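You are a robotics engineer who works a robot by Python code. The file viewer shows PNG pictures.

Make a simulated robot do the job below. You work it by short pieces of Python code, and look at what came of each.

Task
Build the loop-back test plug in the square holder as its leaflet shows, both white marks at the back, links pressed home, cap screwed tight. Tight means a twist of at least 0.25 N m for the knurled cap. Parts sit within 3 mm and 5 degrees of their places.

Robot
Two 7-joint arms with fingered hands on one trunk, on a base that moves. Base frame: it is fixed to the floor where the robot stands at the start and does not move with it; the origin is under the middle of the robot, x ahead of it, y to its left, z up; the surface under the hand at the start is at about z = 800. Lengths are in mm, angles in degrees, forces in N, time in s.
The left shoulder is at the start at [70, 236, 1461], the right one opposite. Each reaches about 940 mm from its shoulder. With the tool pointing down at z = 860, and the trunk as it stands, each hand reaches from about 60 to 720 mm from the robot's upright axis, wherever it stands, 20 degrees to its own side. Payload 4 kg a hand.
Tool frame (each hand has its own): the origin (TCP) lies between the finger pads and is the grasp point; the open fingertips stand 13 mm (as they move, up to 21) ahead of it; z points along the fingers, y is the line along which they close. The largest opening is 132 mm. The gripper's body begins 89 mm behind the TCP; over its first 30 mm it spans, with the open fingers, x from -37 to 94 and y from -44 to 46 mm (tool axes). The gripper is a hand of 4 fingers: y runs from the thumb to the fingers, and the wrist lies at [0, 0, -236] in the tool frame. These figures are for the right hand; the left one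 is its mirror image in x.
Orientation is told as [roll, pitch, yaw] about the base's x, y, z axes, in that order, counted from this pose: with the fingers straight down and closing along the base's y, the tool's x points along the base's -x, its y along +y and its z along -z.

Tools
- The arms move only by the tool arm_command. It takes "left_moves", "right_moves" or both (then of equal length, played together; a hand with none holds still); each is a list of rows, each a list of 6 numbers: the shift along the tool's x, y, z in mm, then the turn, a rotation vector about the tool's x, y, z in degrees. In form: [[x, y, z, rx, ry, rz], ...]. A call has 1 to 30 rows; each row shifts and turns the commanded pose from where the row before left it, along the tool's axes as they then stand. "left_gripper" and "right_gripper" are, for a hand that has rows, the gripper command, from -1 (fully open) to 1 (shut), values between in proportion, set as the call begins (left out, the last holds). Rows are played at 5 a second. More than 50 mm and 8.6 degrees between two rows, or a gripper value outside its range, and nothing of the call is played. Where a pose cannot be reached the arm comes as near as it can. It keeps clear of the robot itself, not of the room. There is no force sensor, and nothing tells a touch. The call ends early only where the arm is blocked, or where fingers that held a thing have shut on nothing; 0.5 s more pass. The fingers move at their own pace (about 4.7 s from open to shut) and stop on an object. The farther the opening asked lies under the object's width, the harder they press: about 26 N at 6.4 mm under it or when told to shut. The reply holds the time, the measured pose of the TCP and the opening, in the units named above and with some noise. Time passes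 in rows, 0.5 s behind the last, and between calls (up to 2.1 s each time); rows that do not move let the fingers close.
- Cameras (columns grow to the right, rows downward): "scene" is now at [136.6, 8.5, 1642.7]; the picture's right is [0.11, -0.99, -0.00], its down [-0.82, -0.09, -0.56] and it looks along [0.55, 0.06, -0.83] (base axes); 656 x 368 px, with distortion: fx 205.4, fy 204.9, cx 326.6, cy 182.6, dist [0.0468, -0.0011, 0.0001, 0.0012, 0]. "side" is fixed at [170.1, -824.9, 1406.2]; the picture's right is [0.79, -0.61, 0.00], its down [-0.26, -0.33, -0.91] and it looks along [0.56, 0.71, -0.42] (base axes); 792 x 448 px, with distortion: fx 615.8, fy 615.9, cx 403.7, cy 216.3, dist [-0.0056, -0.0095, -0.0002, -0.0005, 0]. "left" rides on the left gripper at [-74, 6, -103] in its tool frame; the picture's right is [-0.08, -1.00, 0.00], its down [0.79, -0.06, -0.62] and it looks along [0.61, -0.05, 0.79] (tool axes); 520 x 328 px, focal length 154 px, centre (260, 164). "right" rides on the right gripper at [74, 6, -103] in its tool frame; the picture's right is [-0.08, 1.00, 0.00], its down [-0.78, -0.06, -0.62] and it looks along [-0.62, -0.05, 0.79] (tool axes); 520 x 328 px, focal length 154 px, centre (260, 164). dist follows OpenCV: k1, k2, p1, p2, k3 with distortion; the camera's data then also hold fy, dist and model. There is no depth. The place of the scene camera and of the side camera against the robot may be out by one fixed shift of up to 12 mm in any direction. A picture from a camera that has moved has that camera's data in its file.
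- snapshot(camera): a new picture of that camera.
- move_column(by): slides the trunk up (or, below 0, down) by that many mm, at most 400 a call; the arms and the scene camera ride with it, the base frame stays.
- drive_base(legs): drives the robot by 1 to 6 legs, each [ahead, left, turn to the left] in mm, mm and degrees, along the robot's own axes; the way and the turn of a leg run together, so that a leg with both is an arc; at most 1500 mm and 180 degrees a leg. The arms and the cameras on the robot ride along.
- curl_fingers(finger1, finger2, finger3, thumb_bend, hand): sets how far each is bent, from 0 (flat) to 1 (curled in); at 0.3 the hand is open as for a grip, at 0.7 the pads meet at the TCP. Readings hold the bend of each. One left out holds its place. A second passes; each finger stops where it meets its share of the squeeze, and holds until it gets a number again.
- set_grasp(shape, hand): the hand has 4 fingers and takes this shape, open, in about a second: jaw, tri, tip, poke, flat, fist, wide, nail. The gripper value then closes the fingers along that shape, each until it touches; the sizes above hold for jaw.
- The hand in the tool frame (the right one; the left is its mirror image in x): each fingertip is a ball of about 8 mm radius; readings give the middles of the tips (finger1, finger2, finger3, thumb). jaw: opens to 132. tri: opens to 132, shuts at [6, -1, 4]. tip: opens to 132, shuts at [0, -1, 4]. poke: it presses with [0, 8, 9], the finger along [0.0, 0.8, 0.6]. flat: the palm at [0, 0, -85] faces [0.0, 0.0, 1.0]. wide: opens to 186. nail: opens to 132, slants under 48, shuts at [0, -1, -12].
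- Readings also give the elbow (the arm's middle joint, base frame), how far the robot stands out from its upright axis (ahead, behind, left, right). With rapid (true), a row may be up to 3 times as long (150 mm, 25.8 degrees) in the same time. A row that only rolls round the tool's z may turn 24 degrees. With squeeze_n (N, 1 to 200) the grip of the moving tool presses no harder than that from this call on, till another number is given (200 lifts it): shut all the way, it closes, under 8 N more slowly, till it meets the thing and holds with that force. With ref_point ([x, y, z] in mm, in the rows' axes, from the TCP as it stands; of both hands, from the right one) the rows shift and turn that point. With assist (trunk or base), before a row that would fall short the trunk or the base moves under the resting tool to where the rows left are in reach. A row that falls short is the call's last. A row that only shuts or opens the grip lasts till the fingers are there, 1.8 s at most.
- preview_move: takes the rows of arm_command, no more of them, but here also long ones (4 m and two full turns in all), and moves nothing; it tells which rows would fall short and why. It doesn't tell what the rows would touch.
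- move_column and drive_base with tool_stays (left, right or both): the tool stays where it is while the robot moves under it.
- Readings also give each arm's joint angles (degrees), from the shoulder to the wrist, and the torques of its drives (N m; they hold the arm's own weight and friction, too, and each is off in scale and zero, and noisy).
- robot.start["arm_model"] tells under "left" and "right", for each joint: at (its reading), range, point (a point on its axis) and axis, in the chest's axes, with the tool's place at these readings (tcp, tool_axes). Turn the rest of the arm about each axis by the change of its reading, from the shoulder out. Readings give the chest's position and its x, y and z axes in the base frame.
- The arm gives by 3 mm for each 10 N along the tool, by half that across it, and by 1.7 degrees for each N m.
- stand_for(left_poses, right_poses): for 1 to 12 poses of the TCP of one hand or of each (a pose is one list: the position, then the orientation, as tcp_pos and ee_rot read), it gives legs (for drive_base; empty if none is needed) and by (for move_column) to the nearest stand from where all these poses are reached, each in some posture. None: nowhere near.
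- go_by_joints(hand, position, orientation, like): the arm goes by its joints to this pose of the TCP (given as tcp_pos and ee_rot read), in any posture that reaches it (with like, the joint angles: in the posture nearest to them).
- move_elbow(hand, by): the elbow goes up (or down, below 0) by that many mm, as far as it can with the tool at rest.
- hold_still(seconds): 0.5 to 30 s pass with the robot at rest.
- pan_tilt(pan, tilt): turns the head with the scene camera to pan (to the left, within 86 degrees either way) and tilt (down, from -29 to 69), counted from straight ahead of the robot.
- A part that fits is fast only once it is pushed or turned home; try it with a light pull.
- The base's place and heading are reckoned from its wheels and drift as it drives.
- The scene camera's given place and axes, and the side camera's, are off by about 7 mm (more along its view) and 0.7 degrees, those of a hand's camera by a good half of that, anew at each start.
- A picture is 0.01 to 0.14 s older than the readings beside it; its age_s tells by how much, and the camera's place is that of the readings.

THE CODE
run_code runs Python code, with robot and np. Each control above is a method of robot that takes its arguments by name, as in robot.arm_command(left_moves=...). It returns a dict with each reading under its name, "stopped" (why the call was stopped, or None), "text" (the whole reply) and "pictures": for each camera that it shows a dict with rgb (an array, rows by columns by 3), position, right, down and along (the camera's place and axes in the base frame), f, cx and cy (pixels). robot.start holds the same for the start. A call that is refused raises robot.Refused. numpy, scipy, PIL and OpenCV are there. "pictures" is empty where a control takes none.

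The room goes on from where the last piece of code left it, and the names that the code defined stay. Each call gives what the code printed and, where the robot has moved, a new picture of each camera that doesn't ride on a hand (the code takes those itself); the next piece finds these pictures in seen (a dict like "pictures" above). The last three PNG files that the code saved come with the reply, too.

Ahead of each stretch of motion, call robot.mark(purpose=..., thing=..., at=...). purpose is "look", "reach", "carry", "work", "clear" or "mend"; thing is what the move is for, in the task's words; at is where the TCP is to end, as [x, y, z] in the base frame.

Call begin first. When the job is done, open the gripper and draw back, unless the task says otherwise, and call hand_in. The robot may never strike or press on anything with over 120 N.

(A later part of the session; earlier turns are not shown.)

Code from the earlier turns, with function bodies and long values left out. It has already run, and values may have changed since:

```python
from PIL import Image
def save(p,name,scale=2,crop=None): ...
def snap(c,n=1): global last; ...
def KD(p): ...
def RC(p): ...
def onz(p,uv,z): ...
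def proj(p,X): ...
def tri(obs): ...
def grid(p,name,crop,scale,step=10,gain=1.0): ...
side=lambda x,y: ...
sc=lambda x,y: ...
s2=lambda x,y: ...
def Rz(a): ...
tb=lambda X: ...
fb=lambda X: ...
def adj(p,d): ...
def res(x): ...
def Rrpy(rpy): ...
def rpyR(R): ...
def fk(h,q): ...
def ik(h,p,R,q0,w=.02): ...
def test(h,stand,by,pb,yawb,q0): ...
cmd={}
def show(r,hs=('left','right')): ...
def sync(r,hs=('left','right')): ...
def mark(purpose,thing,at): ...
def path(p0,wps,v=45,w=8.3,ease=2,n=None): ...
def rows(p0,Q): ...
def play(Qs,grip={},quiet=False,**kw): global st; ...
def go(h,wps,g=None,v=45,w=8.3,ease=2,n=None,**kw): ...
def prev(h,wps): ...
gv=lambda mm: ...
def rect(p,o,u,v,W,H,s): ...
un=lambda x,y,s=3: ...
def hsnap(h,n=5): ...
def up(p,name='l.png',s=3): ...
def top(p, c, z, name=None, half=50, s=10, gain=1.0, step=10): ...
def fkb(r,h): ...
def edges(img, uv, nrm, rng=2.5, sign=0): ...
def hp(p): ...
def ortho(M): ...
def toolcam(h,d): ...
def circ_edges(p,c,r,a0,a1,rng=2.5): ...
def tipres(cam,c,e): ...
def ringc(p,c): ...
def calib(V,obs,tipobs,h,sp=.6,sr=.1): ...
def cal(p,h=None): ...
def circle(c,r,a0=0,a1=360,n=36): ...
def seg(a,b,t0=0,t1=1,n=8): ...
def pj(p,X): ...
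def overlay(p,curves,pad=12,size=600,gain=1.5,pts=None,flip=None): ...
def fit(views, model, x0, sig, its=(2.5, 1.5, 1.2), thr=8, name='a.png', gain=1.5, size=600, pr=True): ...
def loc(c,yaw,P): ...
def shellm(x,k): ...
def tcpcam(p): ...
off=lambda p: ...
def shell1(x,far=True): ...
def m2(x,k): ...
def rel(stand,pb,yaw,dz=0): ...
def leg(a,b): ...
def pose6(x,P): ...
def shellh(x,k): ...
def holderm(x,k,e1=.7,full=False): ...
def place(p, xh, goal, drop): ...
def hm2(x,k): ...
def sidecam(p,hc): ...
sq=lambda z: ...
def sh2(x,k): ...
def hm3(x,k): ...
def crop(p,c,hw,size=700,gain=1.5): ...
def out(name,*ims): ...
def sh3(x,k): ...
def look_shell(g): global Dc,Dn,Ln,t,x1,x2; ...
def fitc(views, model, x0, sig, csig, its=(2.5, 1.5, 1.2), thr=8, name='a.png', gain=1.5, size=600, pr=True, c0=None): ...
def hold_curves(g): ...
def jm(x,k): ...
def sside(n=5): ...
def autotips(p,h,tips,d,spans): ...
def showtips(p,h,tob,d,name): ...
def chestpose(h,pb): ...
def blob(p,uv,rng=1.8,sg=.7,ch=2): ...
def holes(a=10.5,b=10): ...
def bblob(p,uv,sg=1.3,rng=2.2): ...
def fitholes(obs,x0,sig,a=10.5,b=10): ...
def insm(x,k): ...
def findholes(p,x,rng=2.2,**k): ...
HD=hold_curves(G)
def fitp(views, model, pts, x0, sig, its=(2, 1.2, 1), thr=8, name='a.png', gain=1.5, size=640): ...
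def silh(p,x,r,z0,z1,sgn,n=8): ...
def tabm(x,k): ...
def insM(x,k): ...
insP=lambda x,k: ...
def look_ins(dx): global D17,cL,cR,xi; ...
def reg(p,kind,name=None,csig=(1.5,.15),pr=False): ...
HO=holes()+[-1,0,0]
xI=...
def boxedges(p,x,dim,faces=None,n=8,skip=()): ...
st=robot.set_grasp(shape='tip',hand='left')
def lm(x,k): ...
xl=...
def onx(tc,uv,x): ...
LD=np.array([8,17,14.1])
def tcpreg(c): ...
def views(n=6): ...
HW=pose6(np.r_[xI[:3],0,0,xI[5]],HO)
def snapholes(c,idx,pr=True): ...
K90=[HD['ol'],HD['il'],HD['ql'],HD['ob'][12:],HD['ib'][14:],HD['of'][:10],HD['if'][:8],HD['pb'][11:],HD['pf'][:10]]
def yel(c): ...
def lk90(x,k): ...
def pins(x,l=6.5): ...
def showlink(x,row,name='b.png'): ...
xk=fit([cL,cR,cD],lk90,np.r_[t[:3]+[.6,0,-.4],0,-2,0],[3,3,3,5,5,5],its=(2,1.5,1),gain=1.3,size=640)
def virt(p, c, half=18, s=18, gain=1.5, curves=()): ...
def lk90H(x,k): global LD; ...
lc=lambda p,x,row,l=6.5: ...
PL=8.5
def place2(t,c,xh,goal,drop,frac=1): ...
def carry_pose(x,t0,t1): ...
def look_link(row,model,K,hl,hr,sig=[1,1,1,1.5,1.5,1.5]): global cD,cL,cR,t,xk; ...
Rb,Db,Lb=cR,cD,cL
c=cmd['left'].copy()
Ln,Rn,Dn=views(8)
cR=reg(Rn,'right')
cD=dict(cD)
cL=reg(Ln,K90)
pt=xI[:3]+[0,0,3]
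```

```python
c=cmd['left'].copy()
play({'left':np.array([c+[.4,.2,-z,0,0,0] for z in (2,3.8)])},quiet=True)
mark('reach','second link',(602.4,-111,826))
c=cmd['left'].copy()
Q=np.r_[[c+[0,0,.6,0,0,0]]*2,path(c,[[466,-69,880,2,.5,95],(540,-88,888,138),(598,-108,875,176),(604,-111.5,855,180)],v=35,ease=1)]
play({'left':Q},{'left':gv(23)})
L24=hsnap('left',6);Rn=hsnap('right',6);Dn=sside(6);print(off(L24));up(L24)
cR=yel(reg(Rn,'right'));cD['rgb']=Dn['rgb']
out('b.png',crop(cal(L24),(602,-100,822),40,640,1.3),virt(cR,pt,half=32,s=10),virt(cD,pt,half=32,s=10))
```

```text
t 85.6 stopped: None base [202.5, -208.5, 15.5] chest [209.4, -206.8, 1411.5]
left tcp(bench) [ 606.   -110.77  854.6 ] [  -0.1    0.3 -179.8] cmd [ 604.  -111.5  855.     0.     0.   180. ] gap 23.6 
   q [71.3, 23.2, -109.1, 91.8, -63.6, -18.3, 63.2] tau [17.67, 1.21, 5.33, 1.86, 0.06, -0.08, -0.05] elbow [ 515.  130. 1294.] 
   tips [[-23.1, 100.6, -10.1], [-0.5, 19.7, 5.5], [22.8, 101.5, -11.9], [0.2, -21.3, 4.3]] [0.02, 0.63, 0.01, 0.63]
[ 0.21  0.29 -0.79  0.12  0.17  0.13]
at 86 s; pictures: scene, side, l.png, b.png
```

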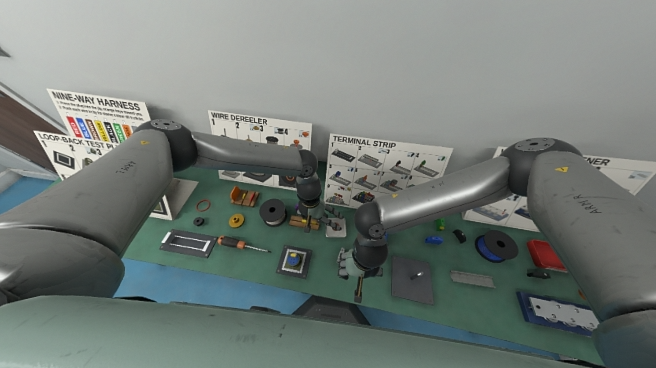

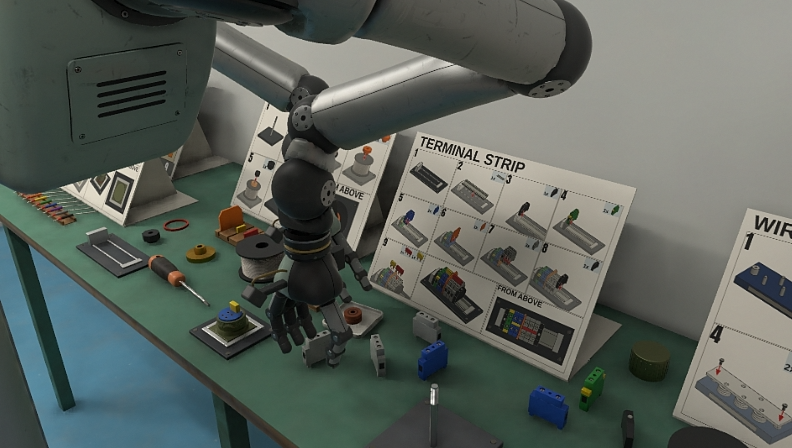

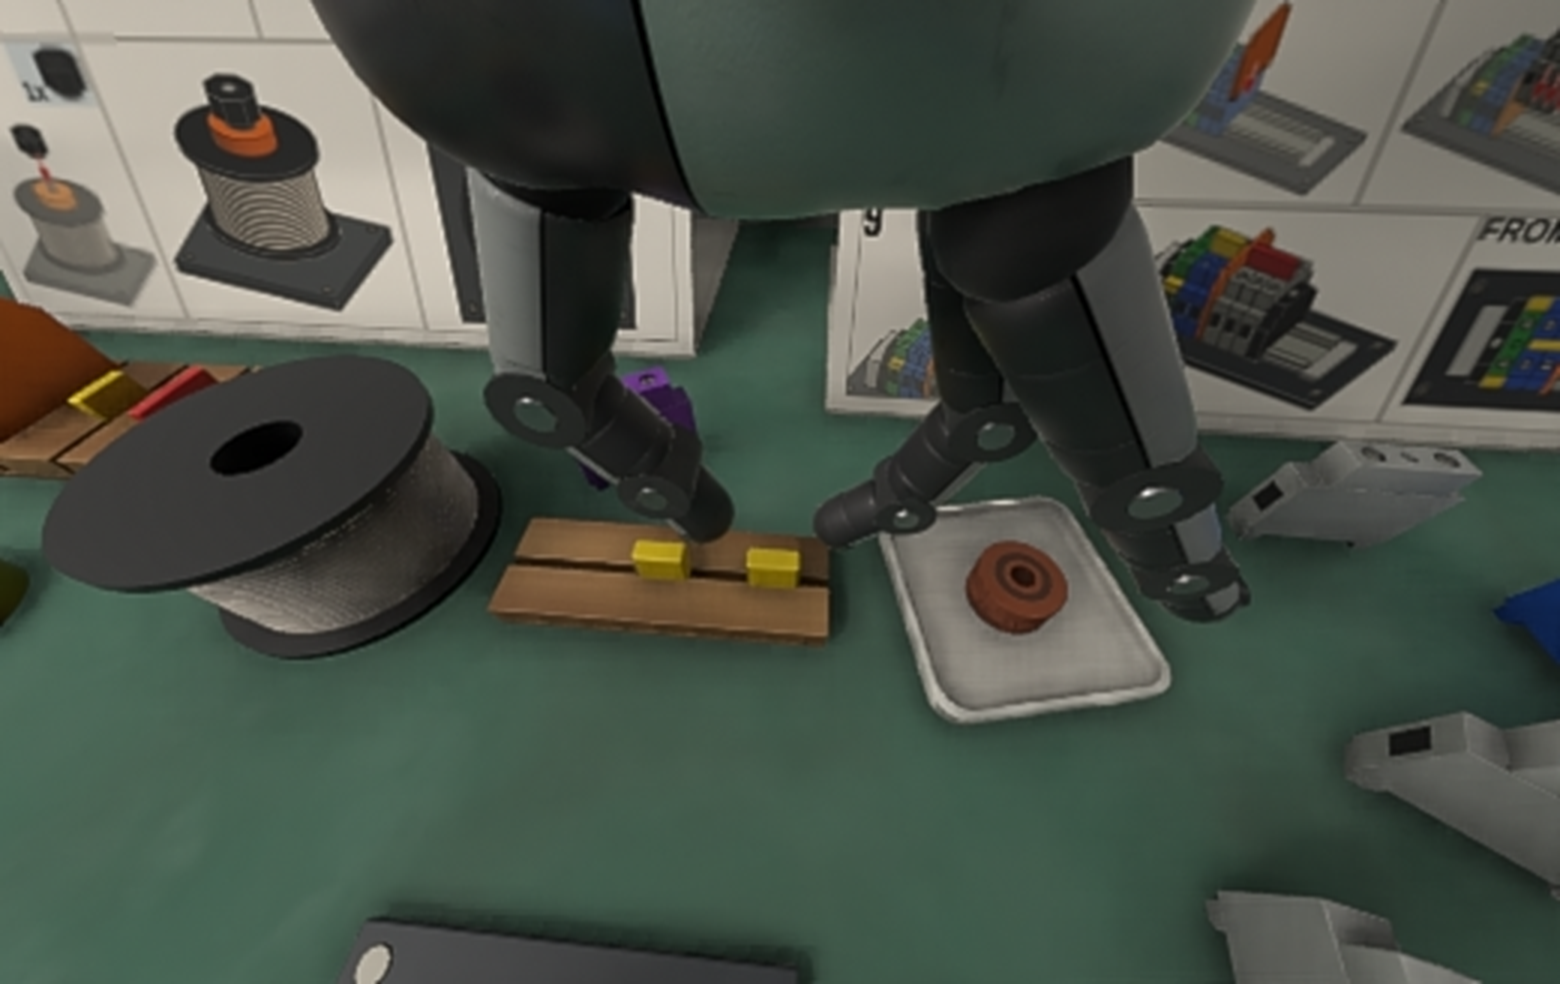

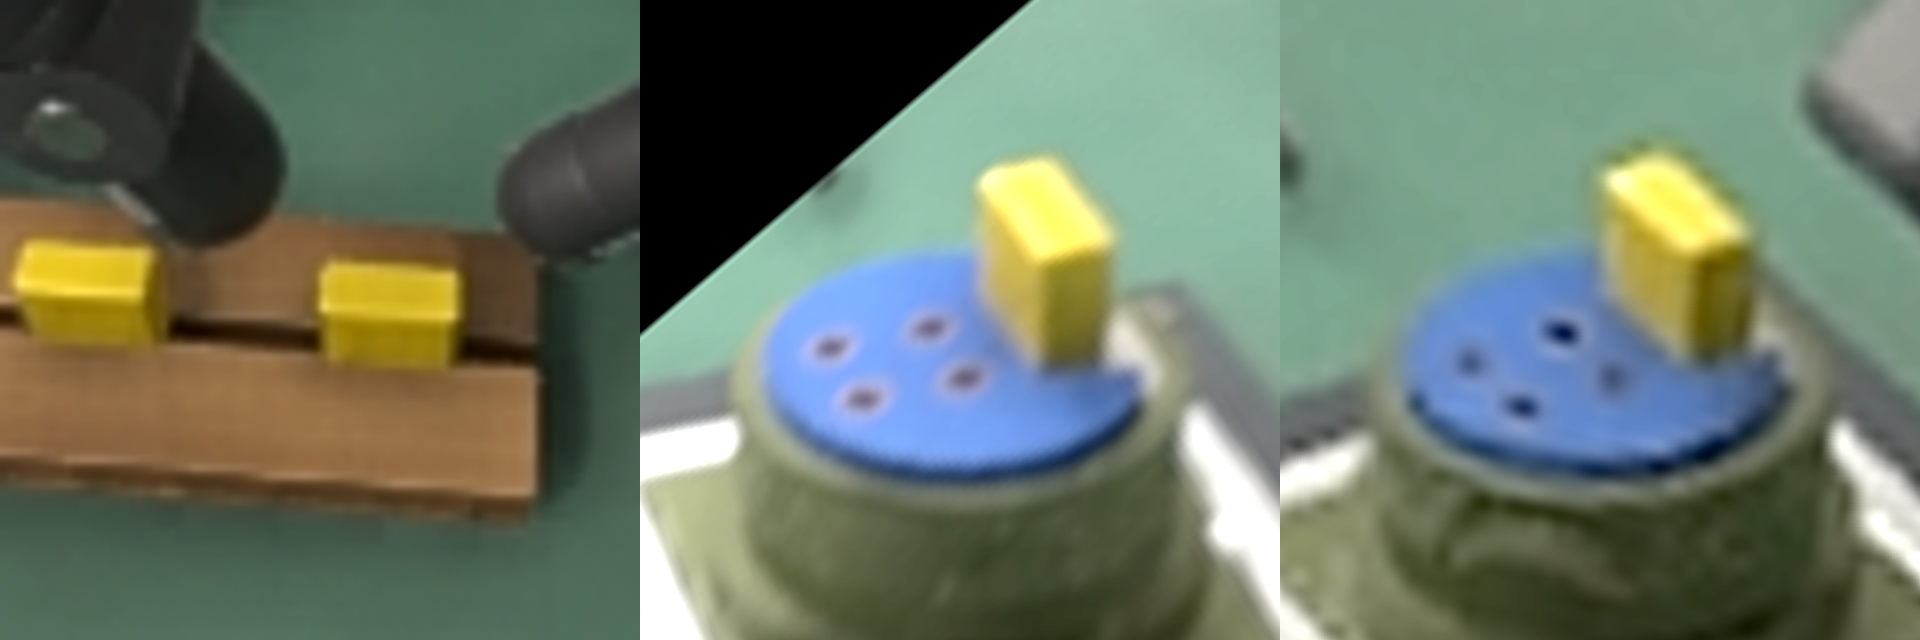

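```python
LK=[np.r_[xl[4+2*i:6+2*i],xl[3],0,0,0] for i in range(3)]
RK=[seg((583,-125,812),(583,-15,812),n=14)]
def regrack(p,ids,name='a.png'):
    c=yel(cal(p))
    return fitc([c],lambda x,k:sum([boxedges(c,LK[i],LD,['bt','ft','fd','fl','fr','lt','rt']) for i in ids],[]),[0],[1],[(1.2,.1)],its=(2.5,1.5,1),name=name,size=800,gain=1.2)[1][0]
c24=regrack(L24,[1,2]);o=tcpreg(c24)-cmd['left'];print(o)
tg=np.array([602.4,-113.2,826.3,0,0,180]);tg[:3]-=o[:3];print(tg)
mark('reach','second link',tg)
go('left',[tg+[0,0,16,0,0,0],tg+[0,0,9,0,0,0]],v=9,ease=1)
L25=hsnap('left',6);c25=regrack(L25,[2],None);print(tcpreg(c25),off(L25))
out('b.png',crop(cal(L25),(602,-100,822),40,900,1.4))
```

```text
fit [0.] rms px 0.26 
 [[-0.26 -0.29 -3.26  0.05  0.01 -0.01]]
[-2.11 -0.13  1.5   0.12  0.12  0.14]
[ 604.51 -113.07  824.8     0.      0.    180.  ]
t 86.8 stopped: None base [202.5, -208.5, 15.5] chest [209.3, -206.7, 1411.5]
left tcp(bench) [ 605.84 -114.2   834.5 ] [  -0.1    0.3 -179.9] cmd [ 604.51 -113.07  833.8     0.      0.    180.  ] gap 23.6 
   q [69.2, 21.7, -109.8, 88.2, -61.4, -18.7, 61.0] tau [16.8, 0.64, 5.3, 1.32, 0.11, -0.11, -0.04] elbow [ 513.  121. 1282.] 
   tips [[-23.1, 100.6, -10.1], [-0.5, 19.7, 5.5], [22.8, 101.5, -11.9], [0.2, -21.3, 4.3]] [0.02, 0.63, 0.01, 0.63]
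fit [0.] rms px 0.35 
 [[-0.72 -1.01 -0.42  0.04 -0.01 -0.  ]]
[ 603.54 -113.96  833.56    0.03    0.13  180.14] [ 0.09 -0.04  0.12  0.02  0.17  0.15]
at 87 s; pictures: scene, side, a.png, b.png
```

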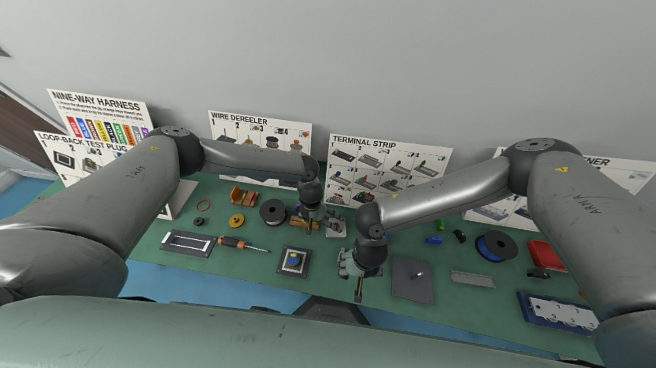

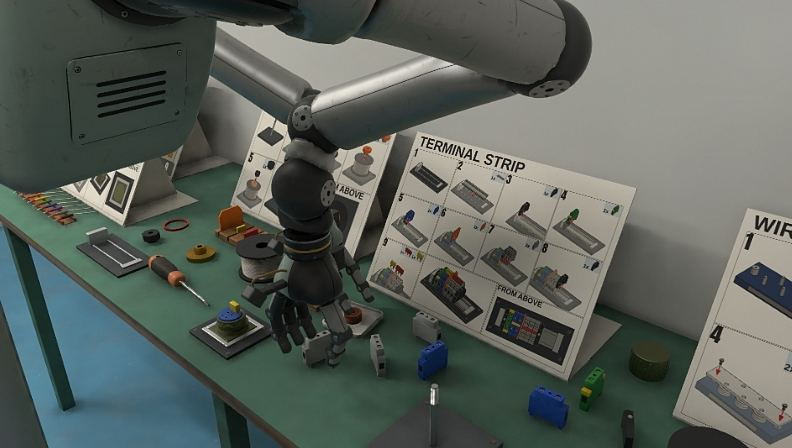

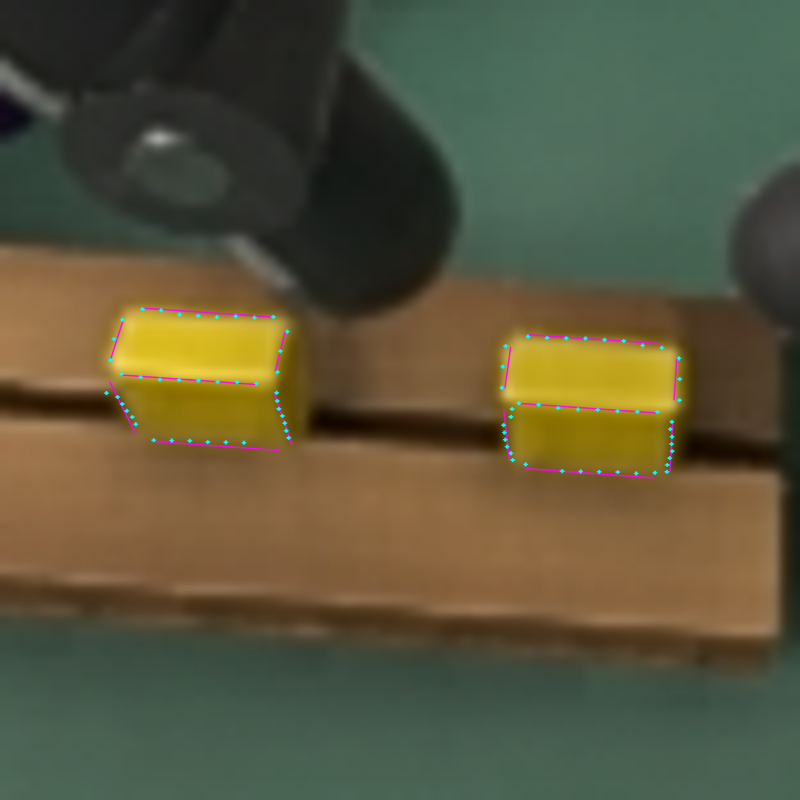

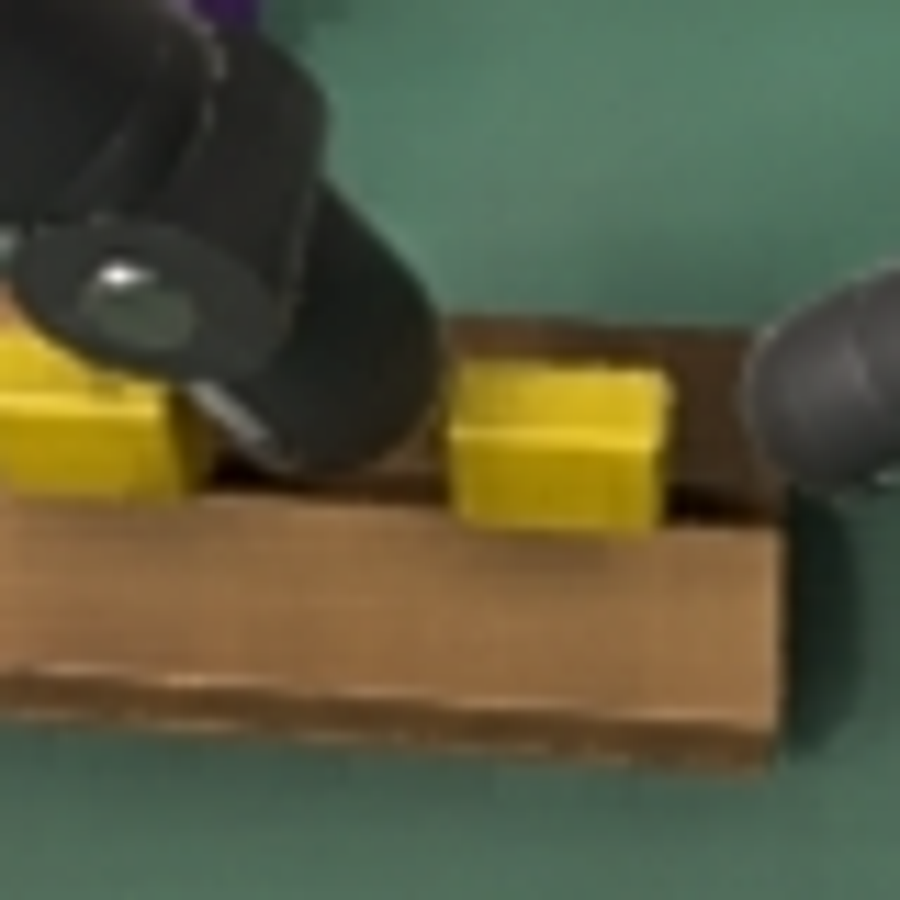

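```python
tg=np.array([603.2,-113.1,826.9,0,0,180])
go('left',[tg],v=5,ease=1)
L26=hsnap('left',6);c26=regrack(L26,[2],None);t=tcpreg(c26);print(t,off(L26))
def tipsview(c,i,name='b.png'):
    t=tcpreg(c);T=[t[:3]+Rrpy(t[3:])@np.array(q)*1. for q in (np.array(st['left_fingertips'])[[1,3]]*[0,1,1])]
    out(name,virt(c,LK[i][:3],half=35,s=13,gain=1.3,curves=[np.array(T),pose6(LK[i],seg((0,8.5,-4.7),(0,-8.5,-4.7)))]+list(boxedges(c,LK[i],LD).values())))
tipsview(c26,2)
```

```text
t 87.7 stopped: None base [202.5, -208.5, 15.5] chest [209.3, -206.8, 1411.5]
left tcp(bench) [ 604.6  -113.24  827.5 ] [  -0.1    0.3 -179.8] cmd [ 603.2 -113.1  826.9    0.     0.   180. ] gap 23.6 
   q [68.5, 21.4, -110.1, 87.3, -60.7, -19.0, 60.4] tau [16.96, 0.14, 5.36, 1.64, 0.06, -0.1, -0.02] elbow [ 515.  119. 1279.] 
   tips [[-23.1, 100.6, -10.1], [-0.5, 19.7, 5.5], [22.8, 101.5, -11.9], [0.2, -21.3, 4.3]] [0.02, 0.63, 0.01, 0.63]
fit [0.] rms px 0.31 
 [[ 0.81 -0.52 -0.72  0.03  0.01 -0.01]]
[ 602.1  -113.5   827.32    0.04    0.14  180.19] [-0.12 -1.16  0.22  0.05  0.18  0.17]
at 88 s; pictures: scene, side, b.png
```

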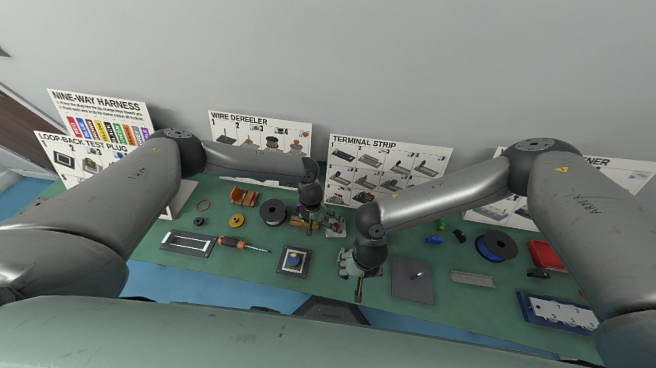

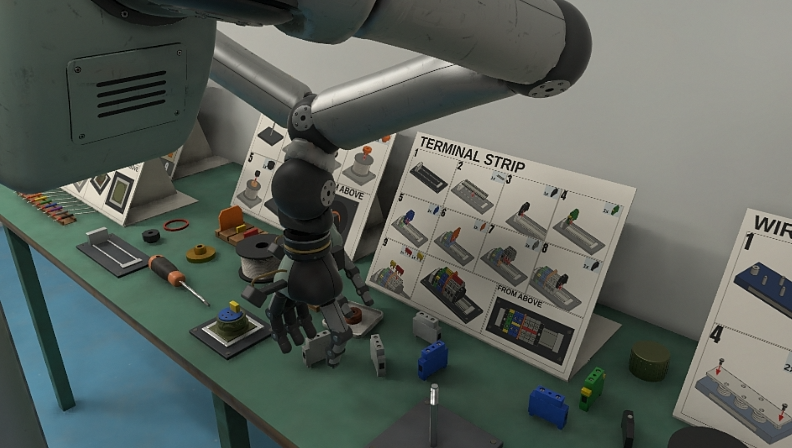

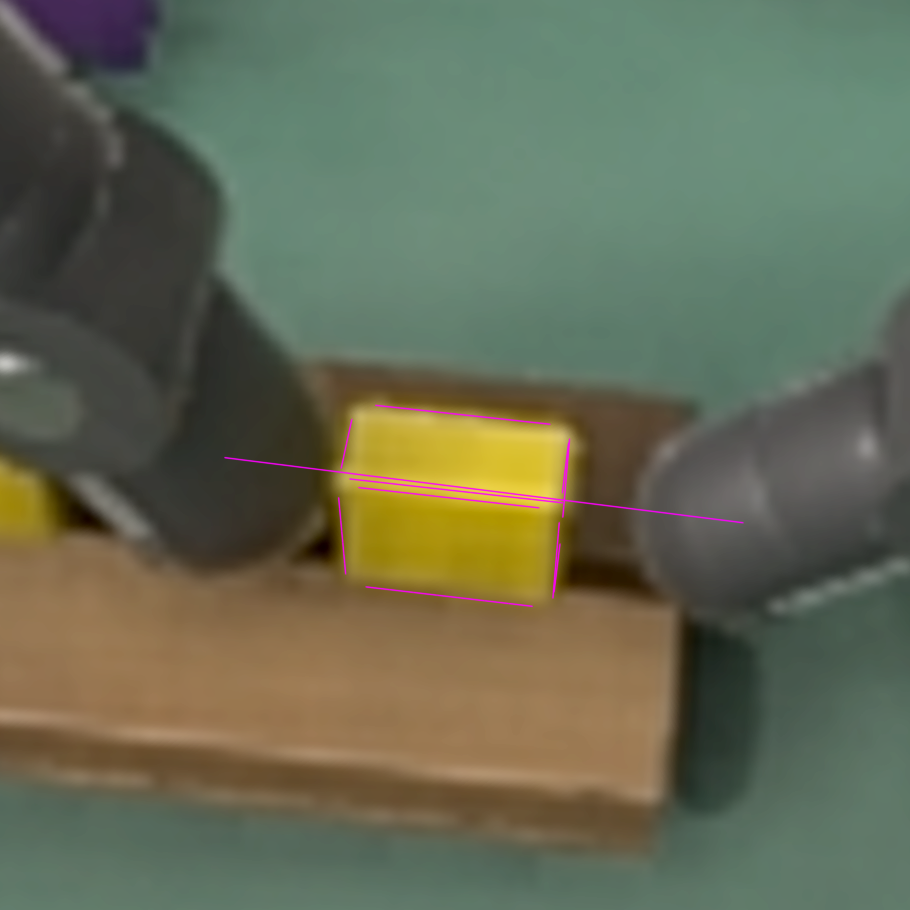

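```python
tg=cmd['left']+[0,1.2,-.3,0,0,0]
play({'left':np.array([tg]*3)},{'left':1},squeeze_n=14)
L27=hsnap('left',4)
mark('carry','second link',(452.3,-69.4,853))
go('left',[tg+[0,0,28,0,0,0]],v=10,ease=1)
L28=hsnap('left',6)
out('b.png',crop(cal(L27),(602,-111,822),30,800,1.3),crop(cal(L28),(602,-111,850),30,800,1.3))
```

```text
t 88.8 stopped: None base [202.5, -208.4, 15.5] chest [209.3, -206.8, 1411.4]
left tcp(bench) [ 605.7  -112.85  826.2 ] [  -0.1    0.3 -179.9] cmd [ 603.2 -111.9  826.6    0.     0.   180. ] gap 14.8 
   q [68.4, 21.6, -110.2, 87.3, -60.6, -19.0, 60.3] tau [16.36, 1.18, 5.4, 1.82, 0.16, -0.03, -0.04] elbow [ 510.  122. 1277.] 
   tips [[-23.1, 95.8, -6.5], [-0.1, 14.6, 3.8], [23.4, 97.6, -8.5], [-0.7, -15.0, 3.5]] [0.08, 0.66, 0.06, 0.66]
t 90.1 stopped: None base [202.5, -208.5, 15.5] chest [209.3, -206.8, 1411.5]
left tcp(bench) [ 604.25 -112.97  853.7 ] [   0.     0.3 -179.8] cmd [ 603.2 -111.9  854.6    0.     0.   180. ] gap 14.7 
   q [70.7, 23.2, -108.5, 91.7, -63.9, -18.8, 63.0] tau [17.6, -0.33, 5.85, 1.54, -0.09, 0.09, 0.02] elbow [ 514.  128. 1293.] 
   tips [[-23.5, 87.2, -0.2], [-0.1, 14.6, 3.8], [23.2, 79.0, 3.2], [-0.7, -15.0, 3.5]] [0.16, 0.66, 0.25, 0.66]
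at 90 s; pictures: scene, side, b.png
```

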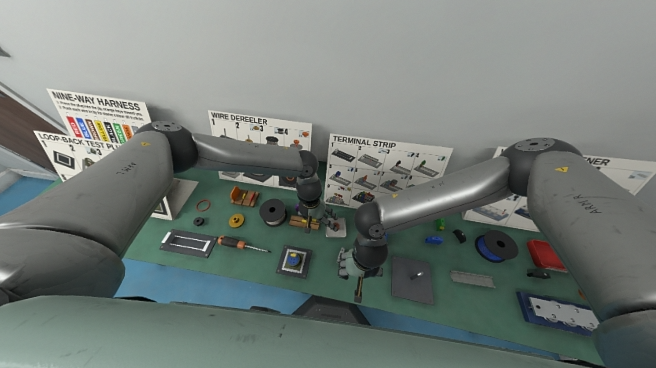

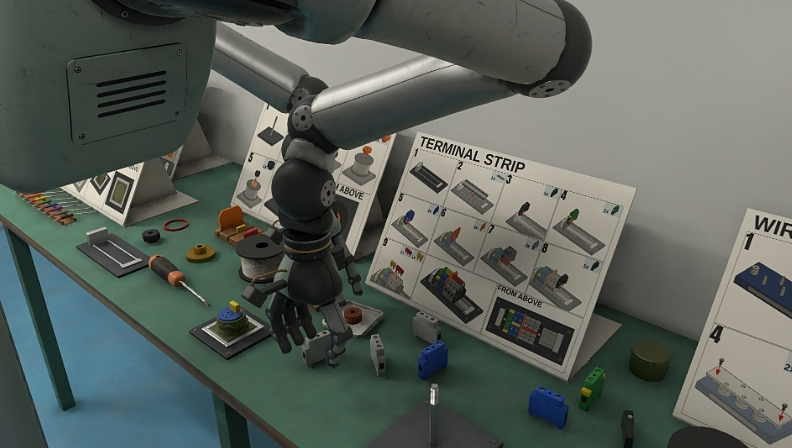

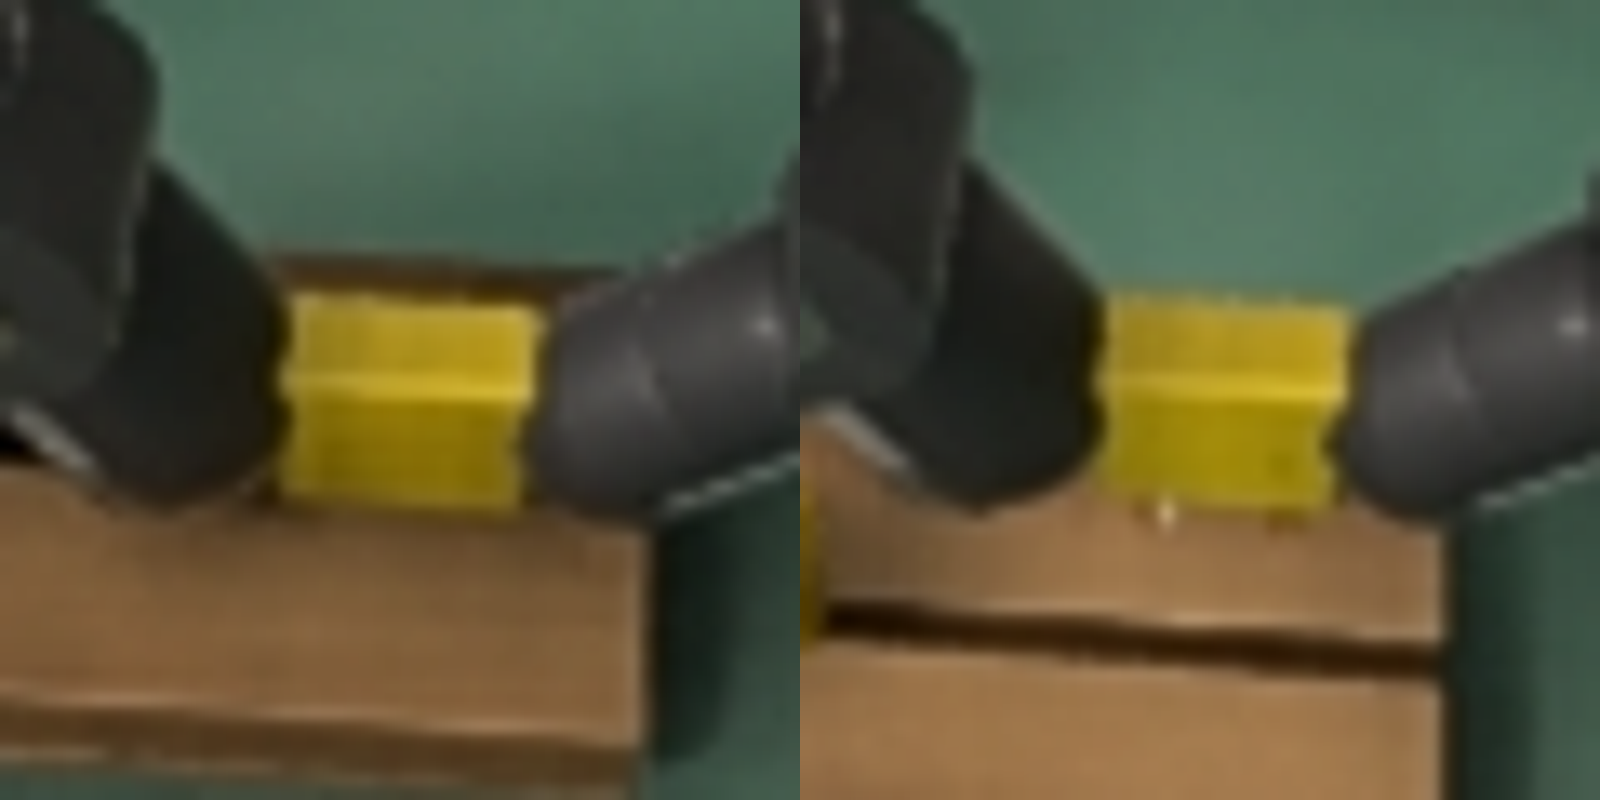

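```python
go('left',[(580,-105,878,180),(500,-81,892,180),(455,-70.5,888,180),(452.6,-69.5,876,180),(452.6,-69.5,865.5,180)],v=30,ease=2)
Ln,Rn,Dn=views(8);print(off(Ln))
K180=[HD['of'],HD['if'],HD['qf'],HD['ol'][12:],HD['il'][14:],HD['or'][:9],HD['ir'][:8],HD['pl'][11:],HD['pr'][:10]]
KR=[HD['of'],HD['if'],HD['qf'],HD['or'][:12],HD['ir'][:12],HD['qr'][:10]]
pt=xI[:3]+[0,0,10]
out('b.png',virt(cal(Ln),pt,half=32,s=10,gain=1.1),virt(cal(Rn),pt,half=64,s=5),virt(Dn,pt,half=32,s=10));up(Ln)
```

```text
t 92.5 stopped: None base [202.5, -208.5, 15.5] chest [208.9, -206.4, 1412.1]
left tcp(bench) [452.68 -68.33 864.1 ] [  -0.1    0.3 -179.9] cmd [452.6 -69.5 865.5   0.    0.  180. ] gap 14.7 
   q [66.8, 36.1, -114.1, 119.6, -64.4, -34.9, 75.4] tau [13.13, 3.42, 4.66, 3.95, 0.04, -0.03, -0.04] elbow [ 470.  196. 1283.] 
   tips [[-23.5, 87.2, -0.2], [-0.1, 14.6, 3.8], [23.2, 79.0, 3.2], [-0.7, -15.0, 3.5]] [0.16, 0.66, 0.25, 0.66]
[-2.32 -1.09 -1.13 -0.09  0.28  0.05]
at 92 s; pictures: scene, side, b.png, l.png
```

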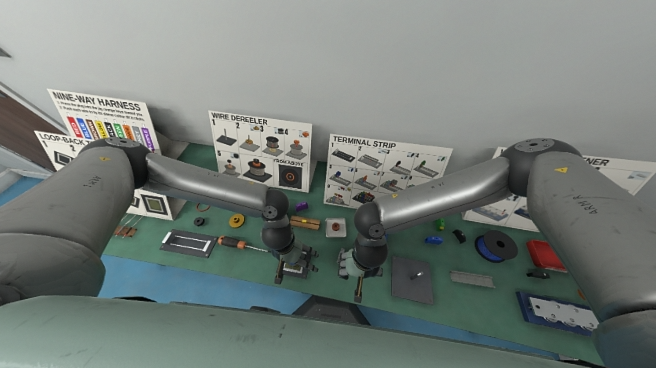

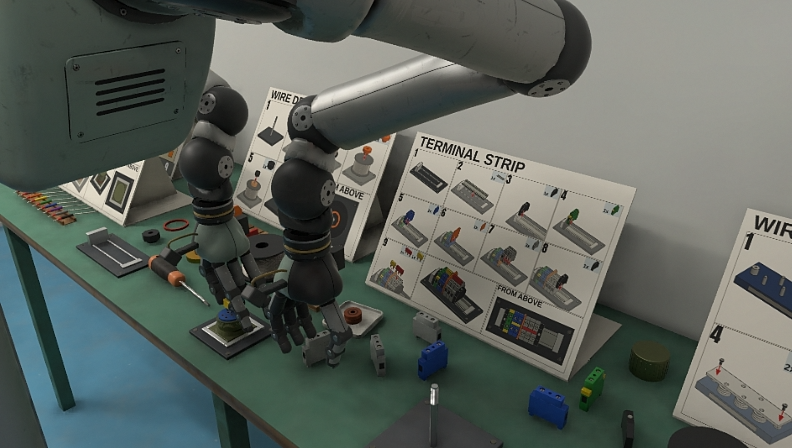

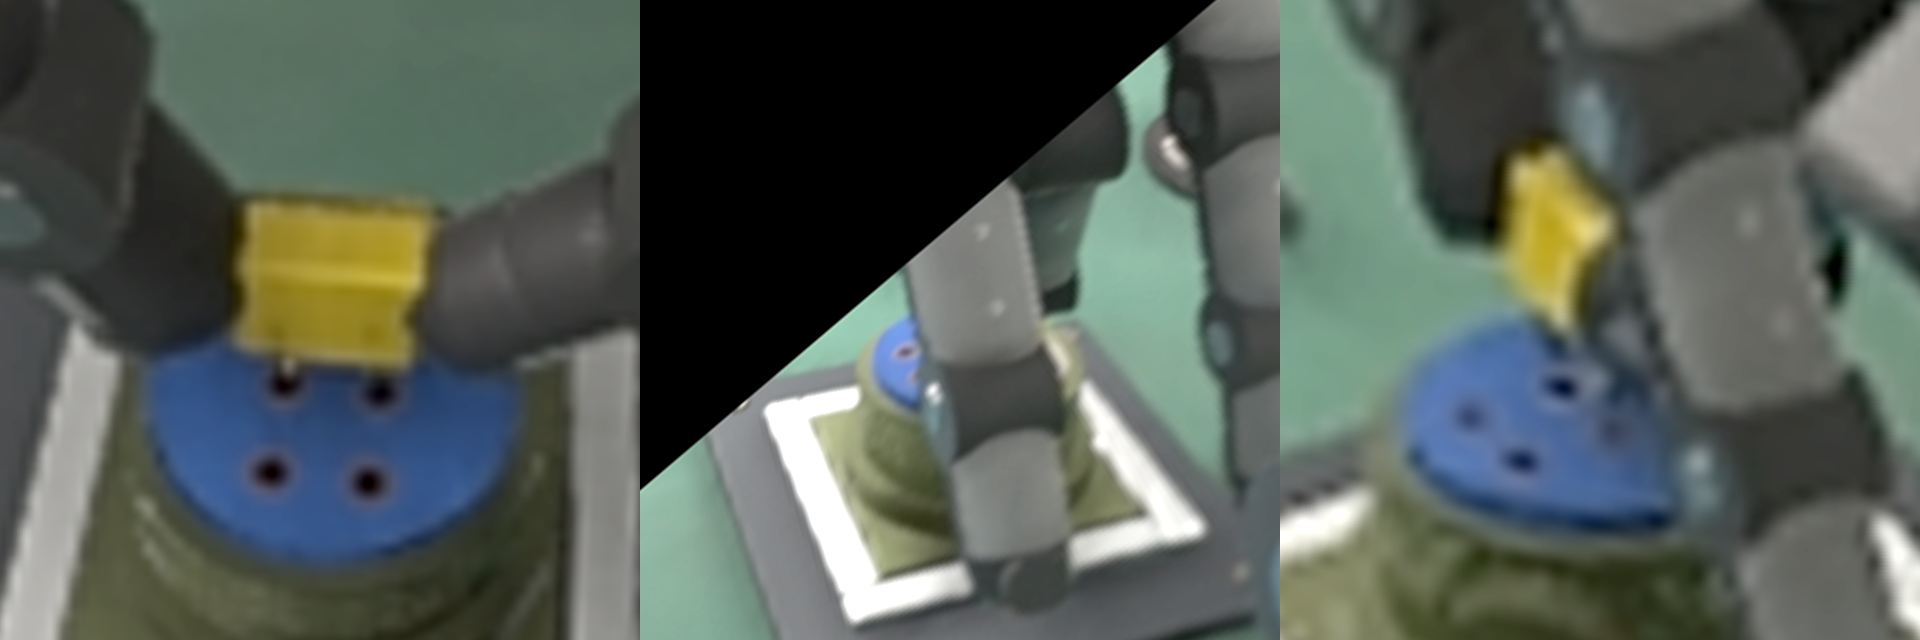

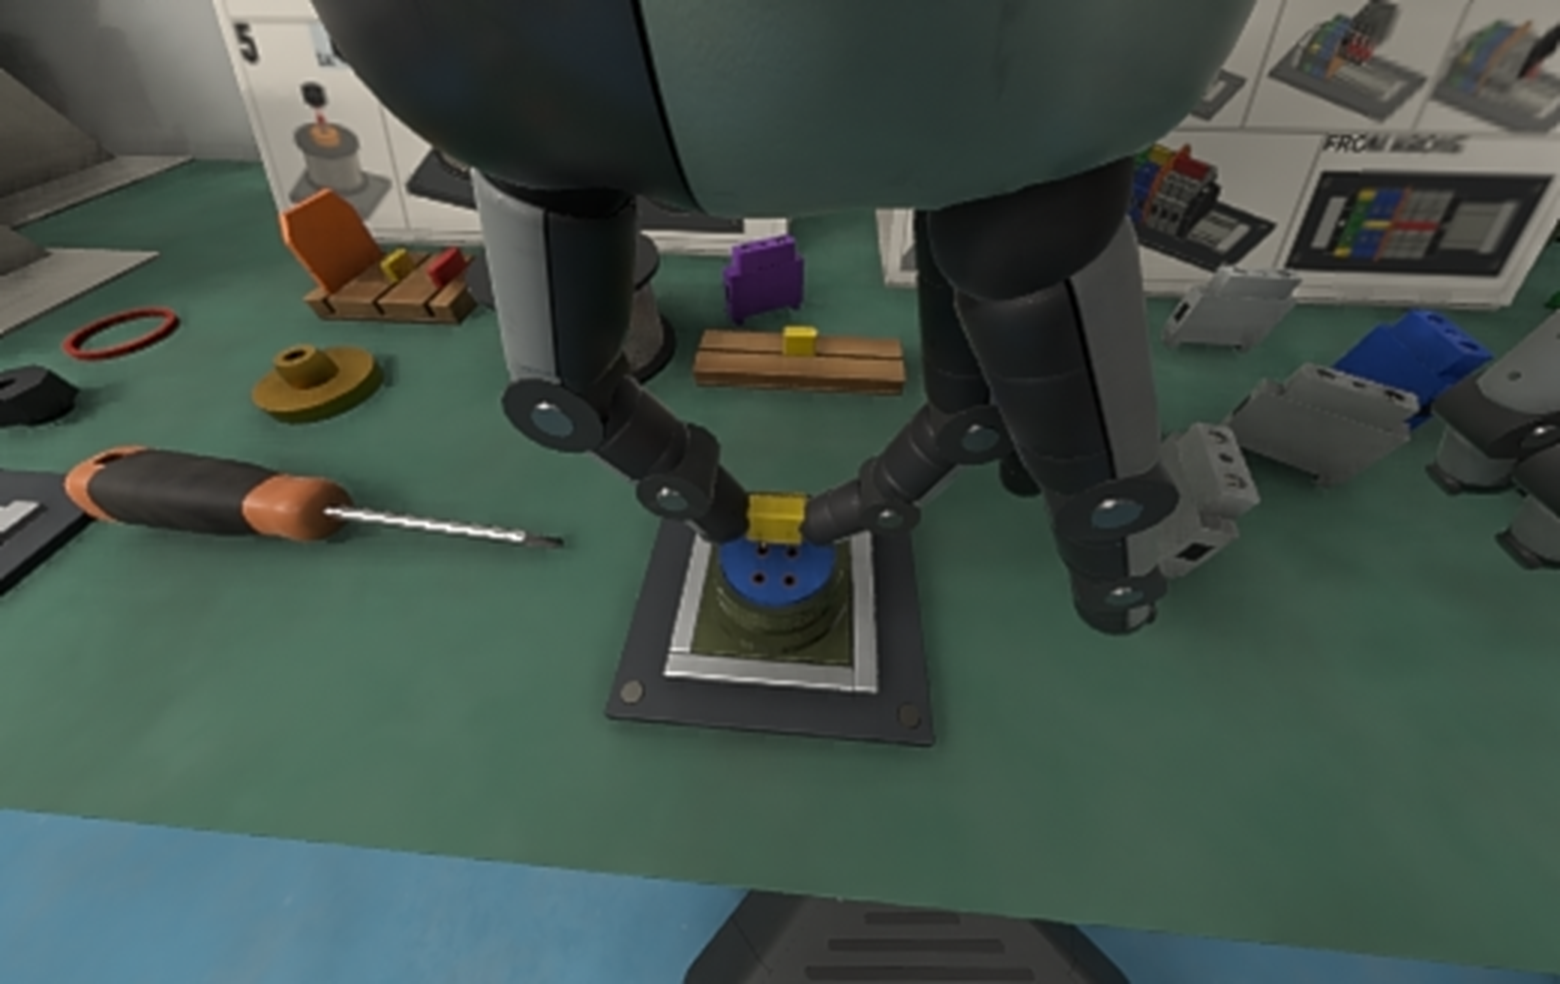

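```python
def upd_insert(vs,idx,arcs):
    global xI,HW
    xI=fitp(vs,lambda x,k:[pose6(x,circle((0,0,0),19.45,*arcs[k],30))],lambda x,k:pose6(x,HO[idx]),np.r_[xI[:2],838.1,0,0,xI[5]],[2,2,.1,.1,.1,2],size=480,thr=5,name='c.png')
    HW=pose6(np.r_[xI[:3],0,0,xI[5]],HO)
nf=lambda c:{k:v for k,v in c.items() if k!='feat'}
cL0=reg(Ln,K180,pr=True)
upd_insert([cL0,nf(cR),nf(cD)],[2,3,4,5],[(95,265),(70,310),(70,310)])
cD=snapholes(nf(cD),[2,3,4,5]);cD['rgb']=Dn['rgb'];cD=yel(cD)
cL=yel(snapholes(cL0,[2,3,4,5]));t=tcpreg(cL);print(t-cmd['left'])
def lk180(x,k):
    B=lambda f:boxedges([cL,cD][k],x,LD,f,n=10)
    if k==0:
        e=B(['fl','fr']);return B(['bt','ft','fd','lt','rt'])+[e[0][-3:],e[1][-3:]]
    e=B(['fd','ft']);return B(['fl','lt'])+[e[0][:6],e[1][:8]]
def show180(row):
    pt=HW[2*row:2*row+2].mean(0)+[0,0,10];G_=((cL,1.2),(cD,1.8))
    Image.fromarray(np.vstack([np.hstack([virt(p,pt,s=18,gain=g) for p,g in G_]),np.hstack([virt(p,pt,s=18,gain=g,curves=lc(p,xk,row,PL)) for p,g in G_])])).save('b.png')
xk=fit([cL,cD],lk180,np.r_[t[:3]+[0,.3,-.3],0,0,0],[1,1,.6,2,1.5,2],its=(2,1.5,1),gain=1.3,size=640)
print('in tool',Rrpy(t[3:]).T@(xk[:3]-t[:3]));print(pins(xk,PL)-HW[2:4]);show180(1)
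```

```text
fit [0.] rms px 0.19 
 [[ 0.52  0.13  0.25 -0.01  0.07  0.05]]
fit [452.66 -70.21 837.96   0.01  -0.02  -0.38] rms 0.76
  hole shift [ 0.16 -0.14] n 3 rms 0.12
  hole shift [-0.1 -0.1] n 4 rms 0.10
[-2.18 -0.49 -1.3  -0.17  0.28  0.05]
fit [451.2  -70.54 863.64   0.94  -2.24   0.42] rms px 0.25
in tool [0.78 0.56 0.56]
[[0.35 0.04 3.19]
 [0.49 0.04 3.02]]
at 92 s; pictures: c.png, a.png, b.png
```

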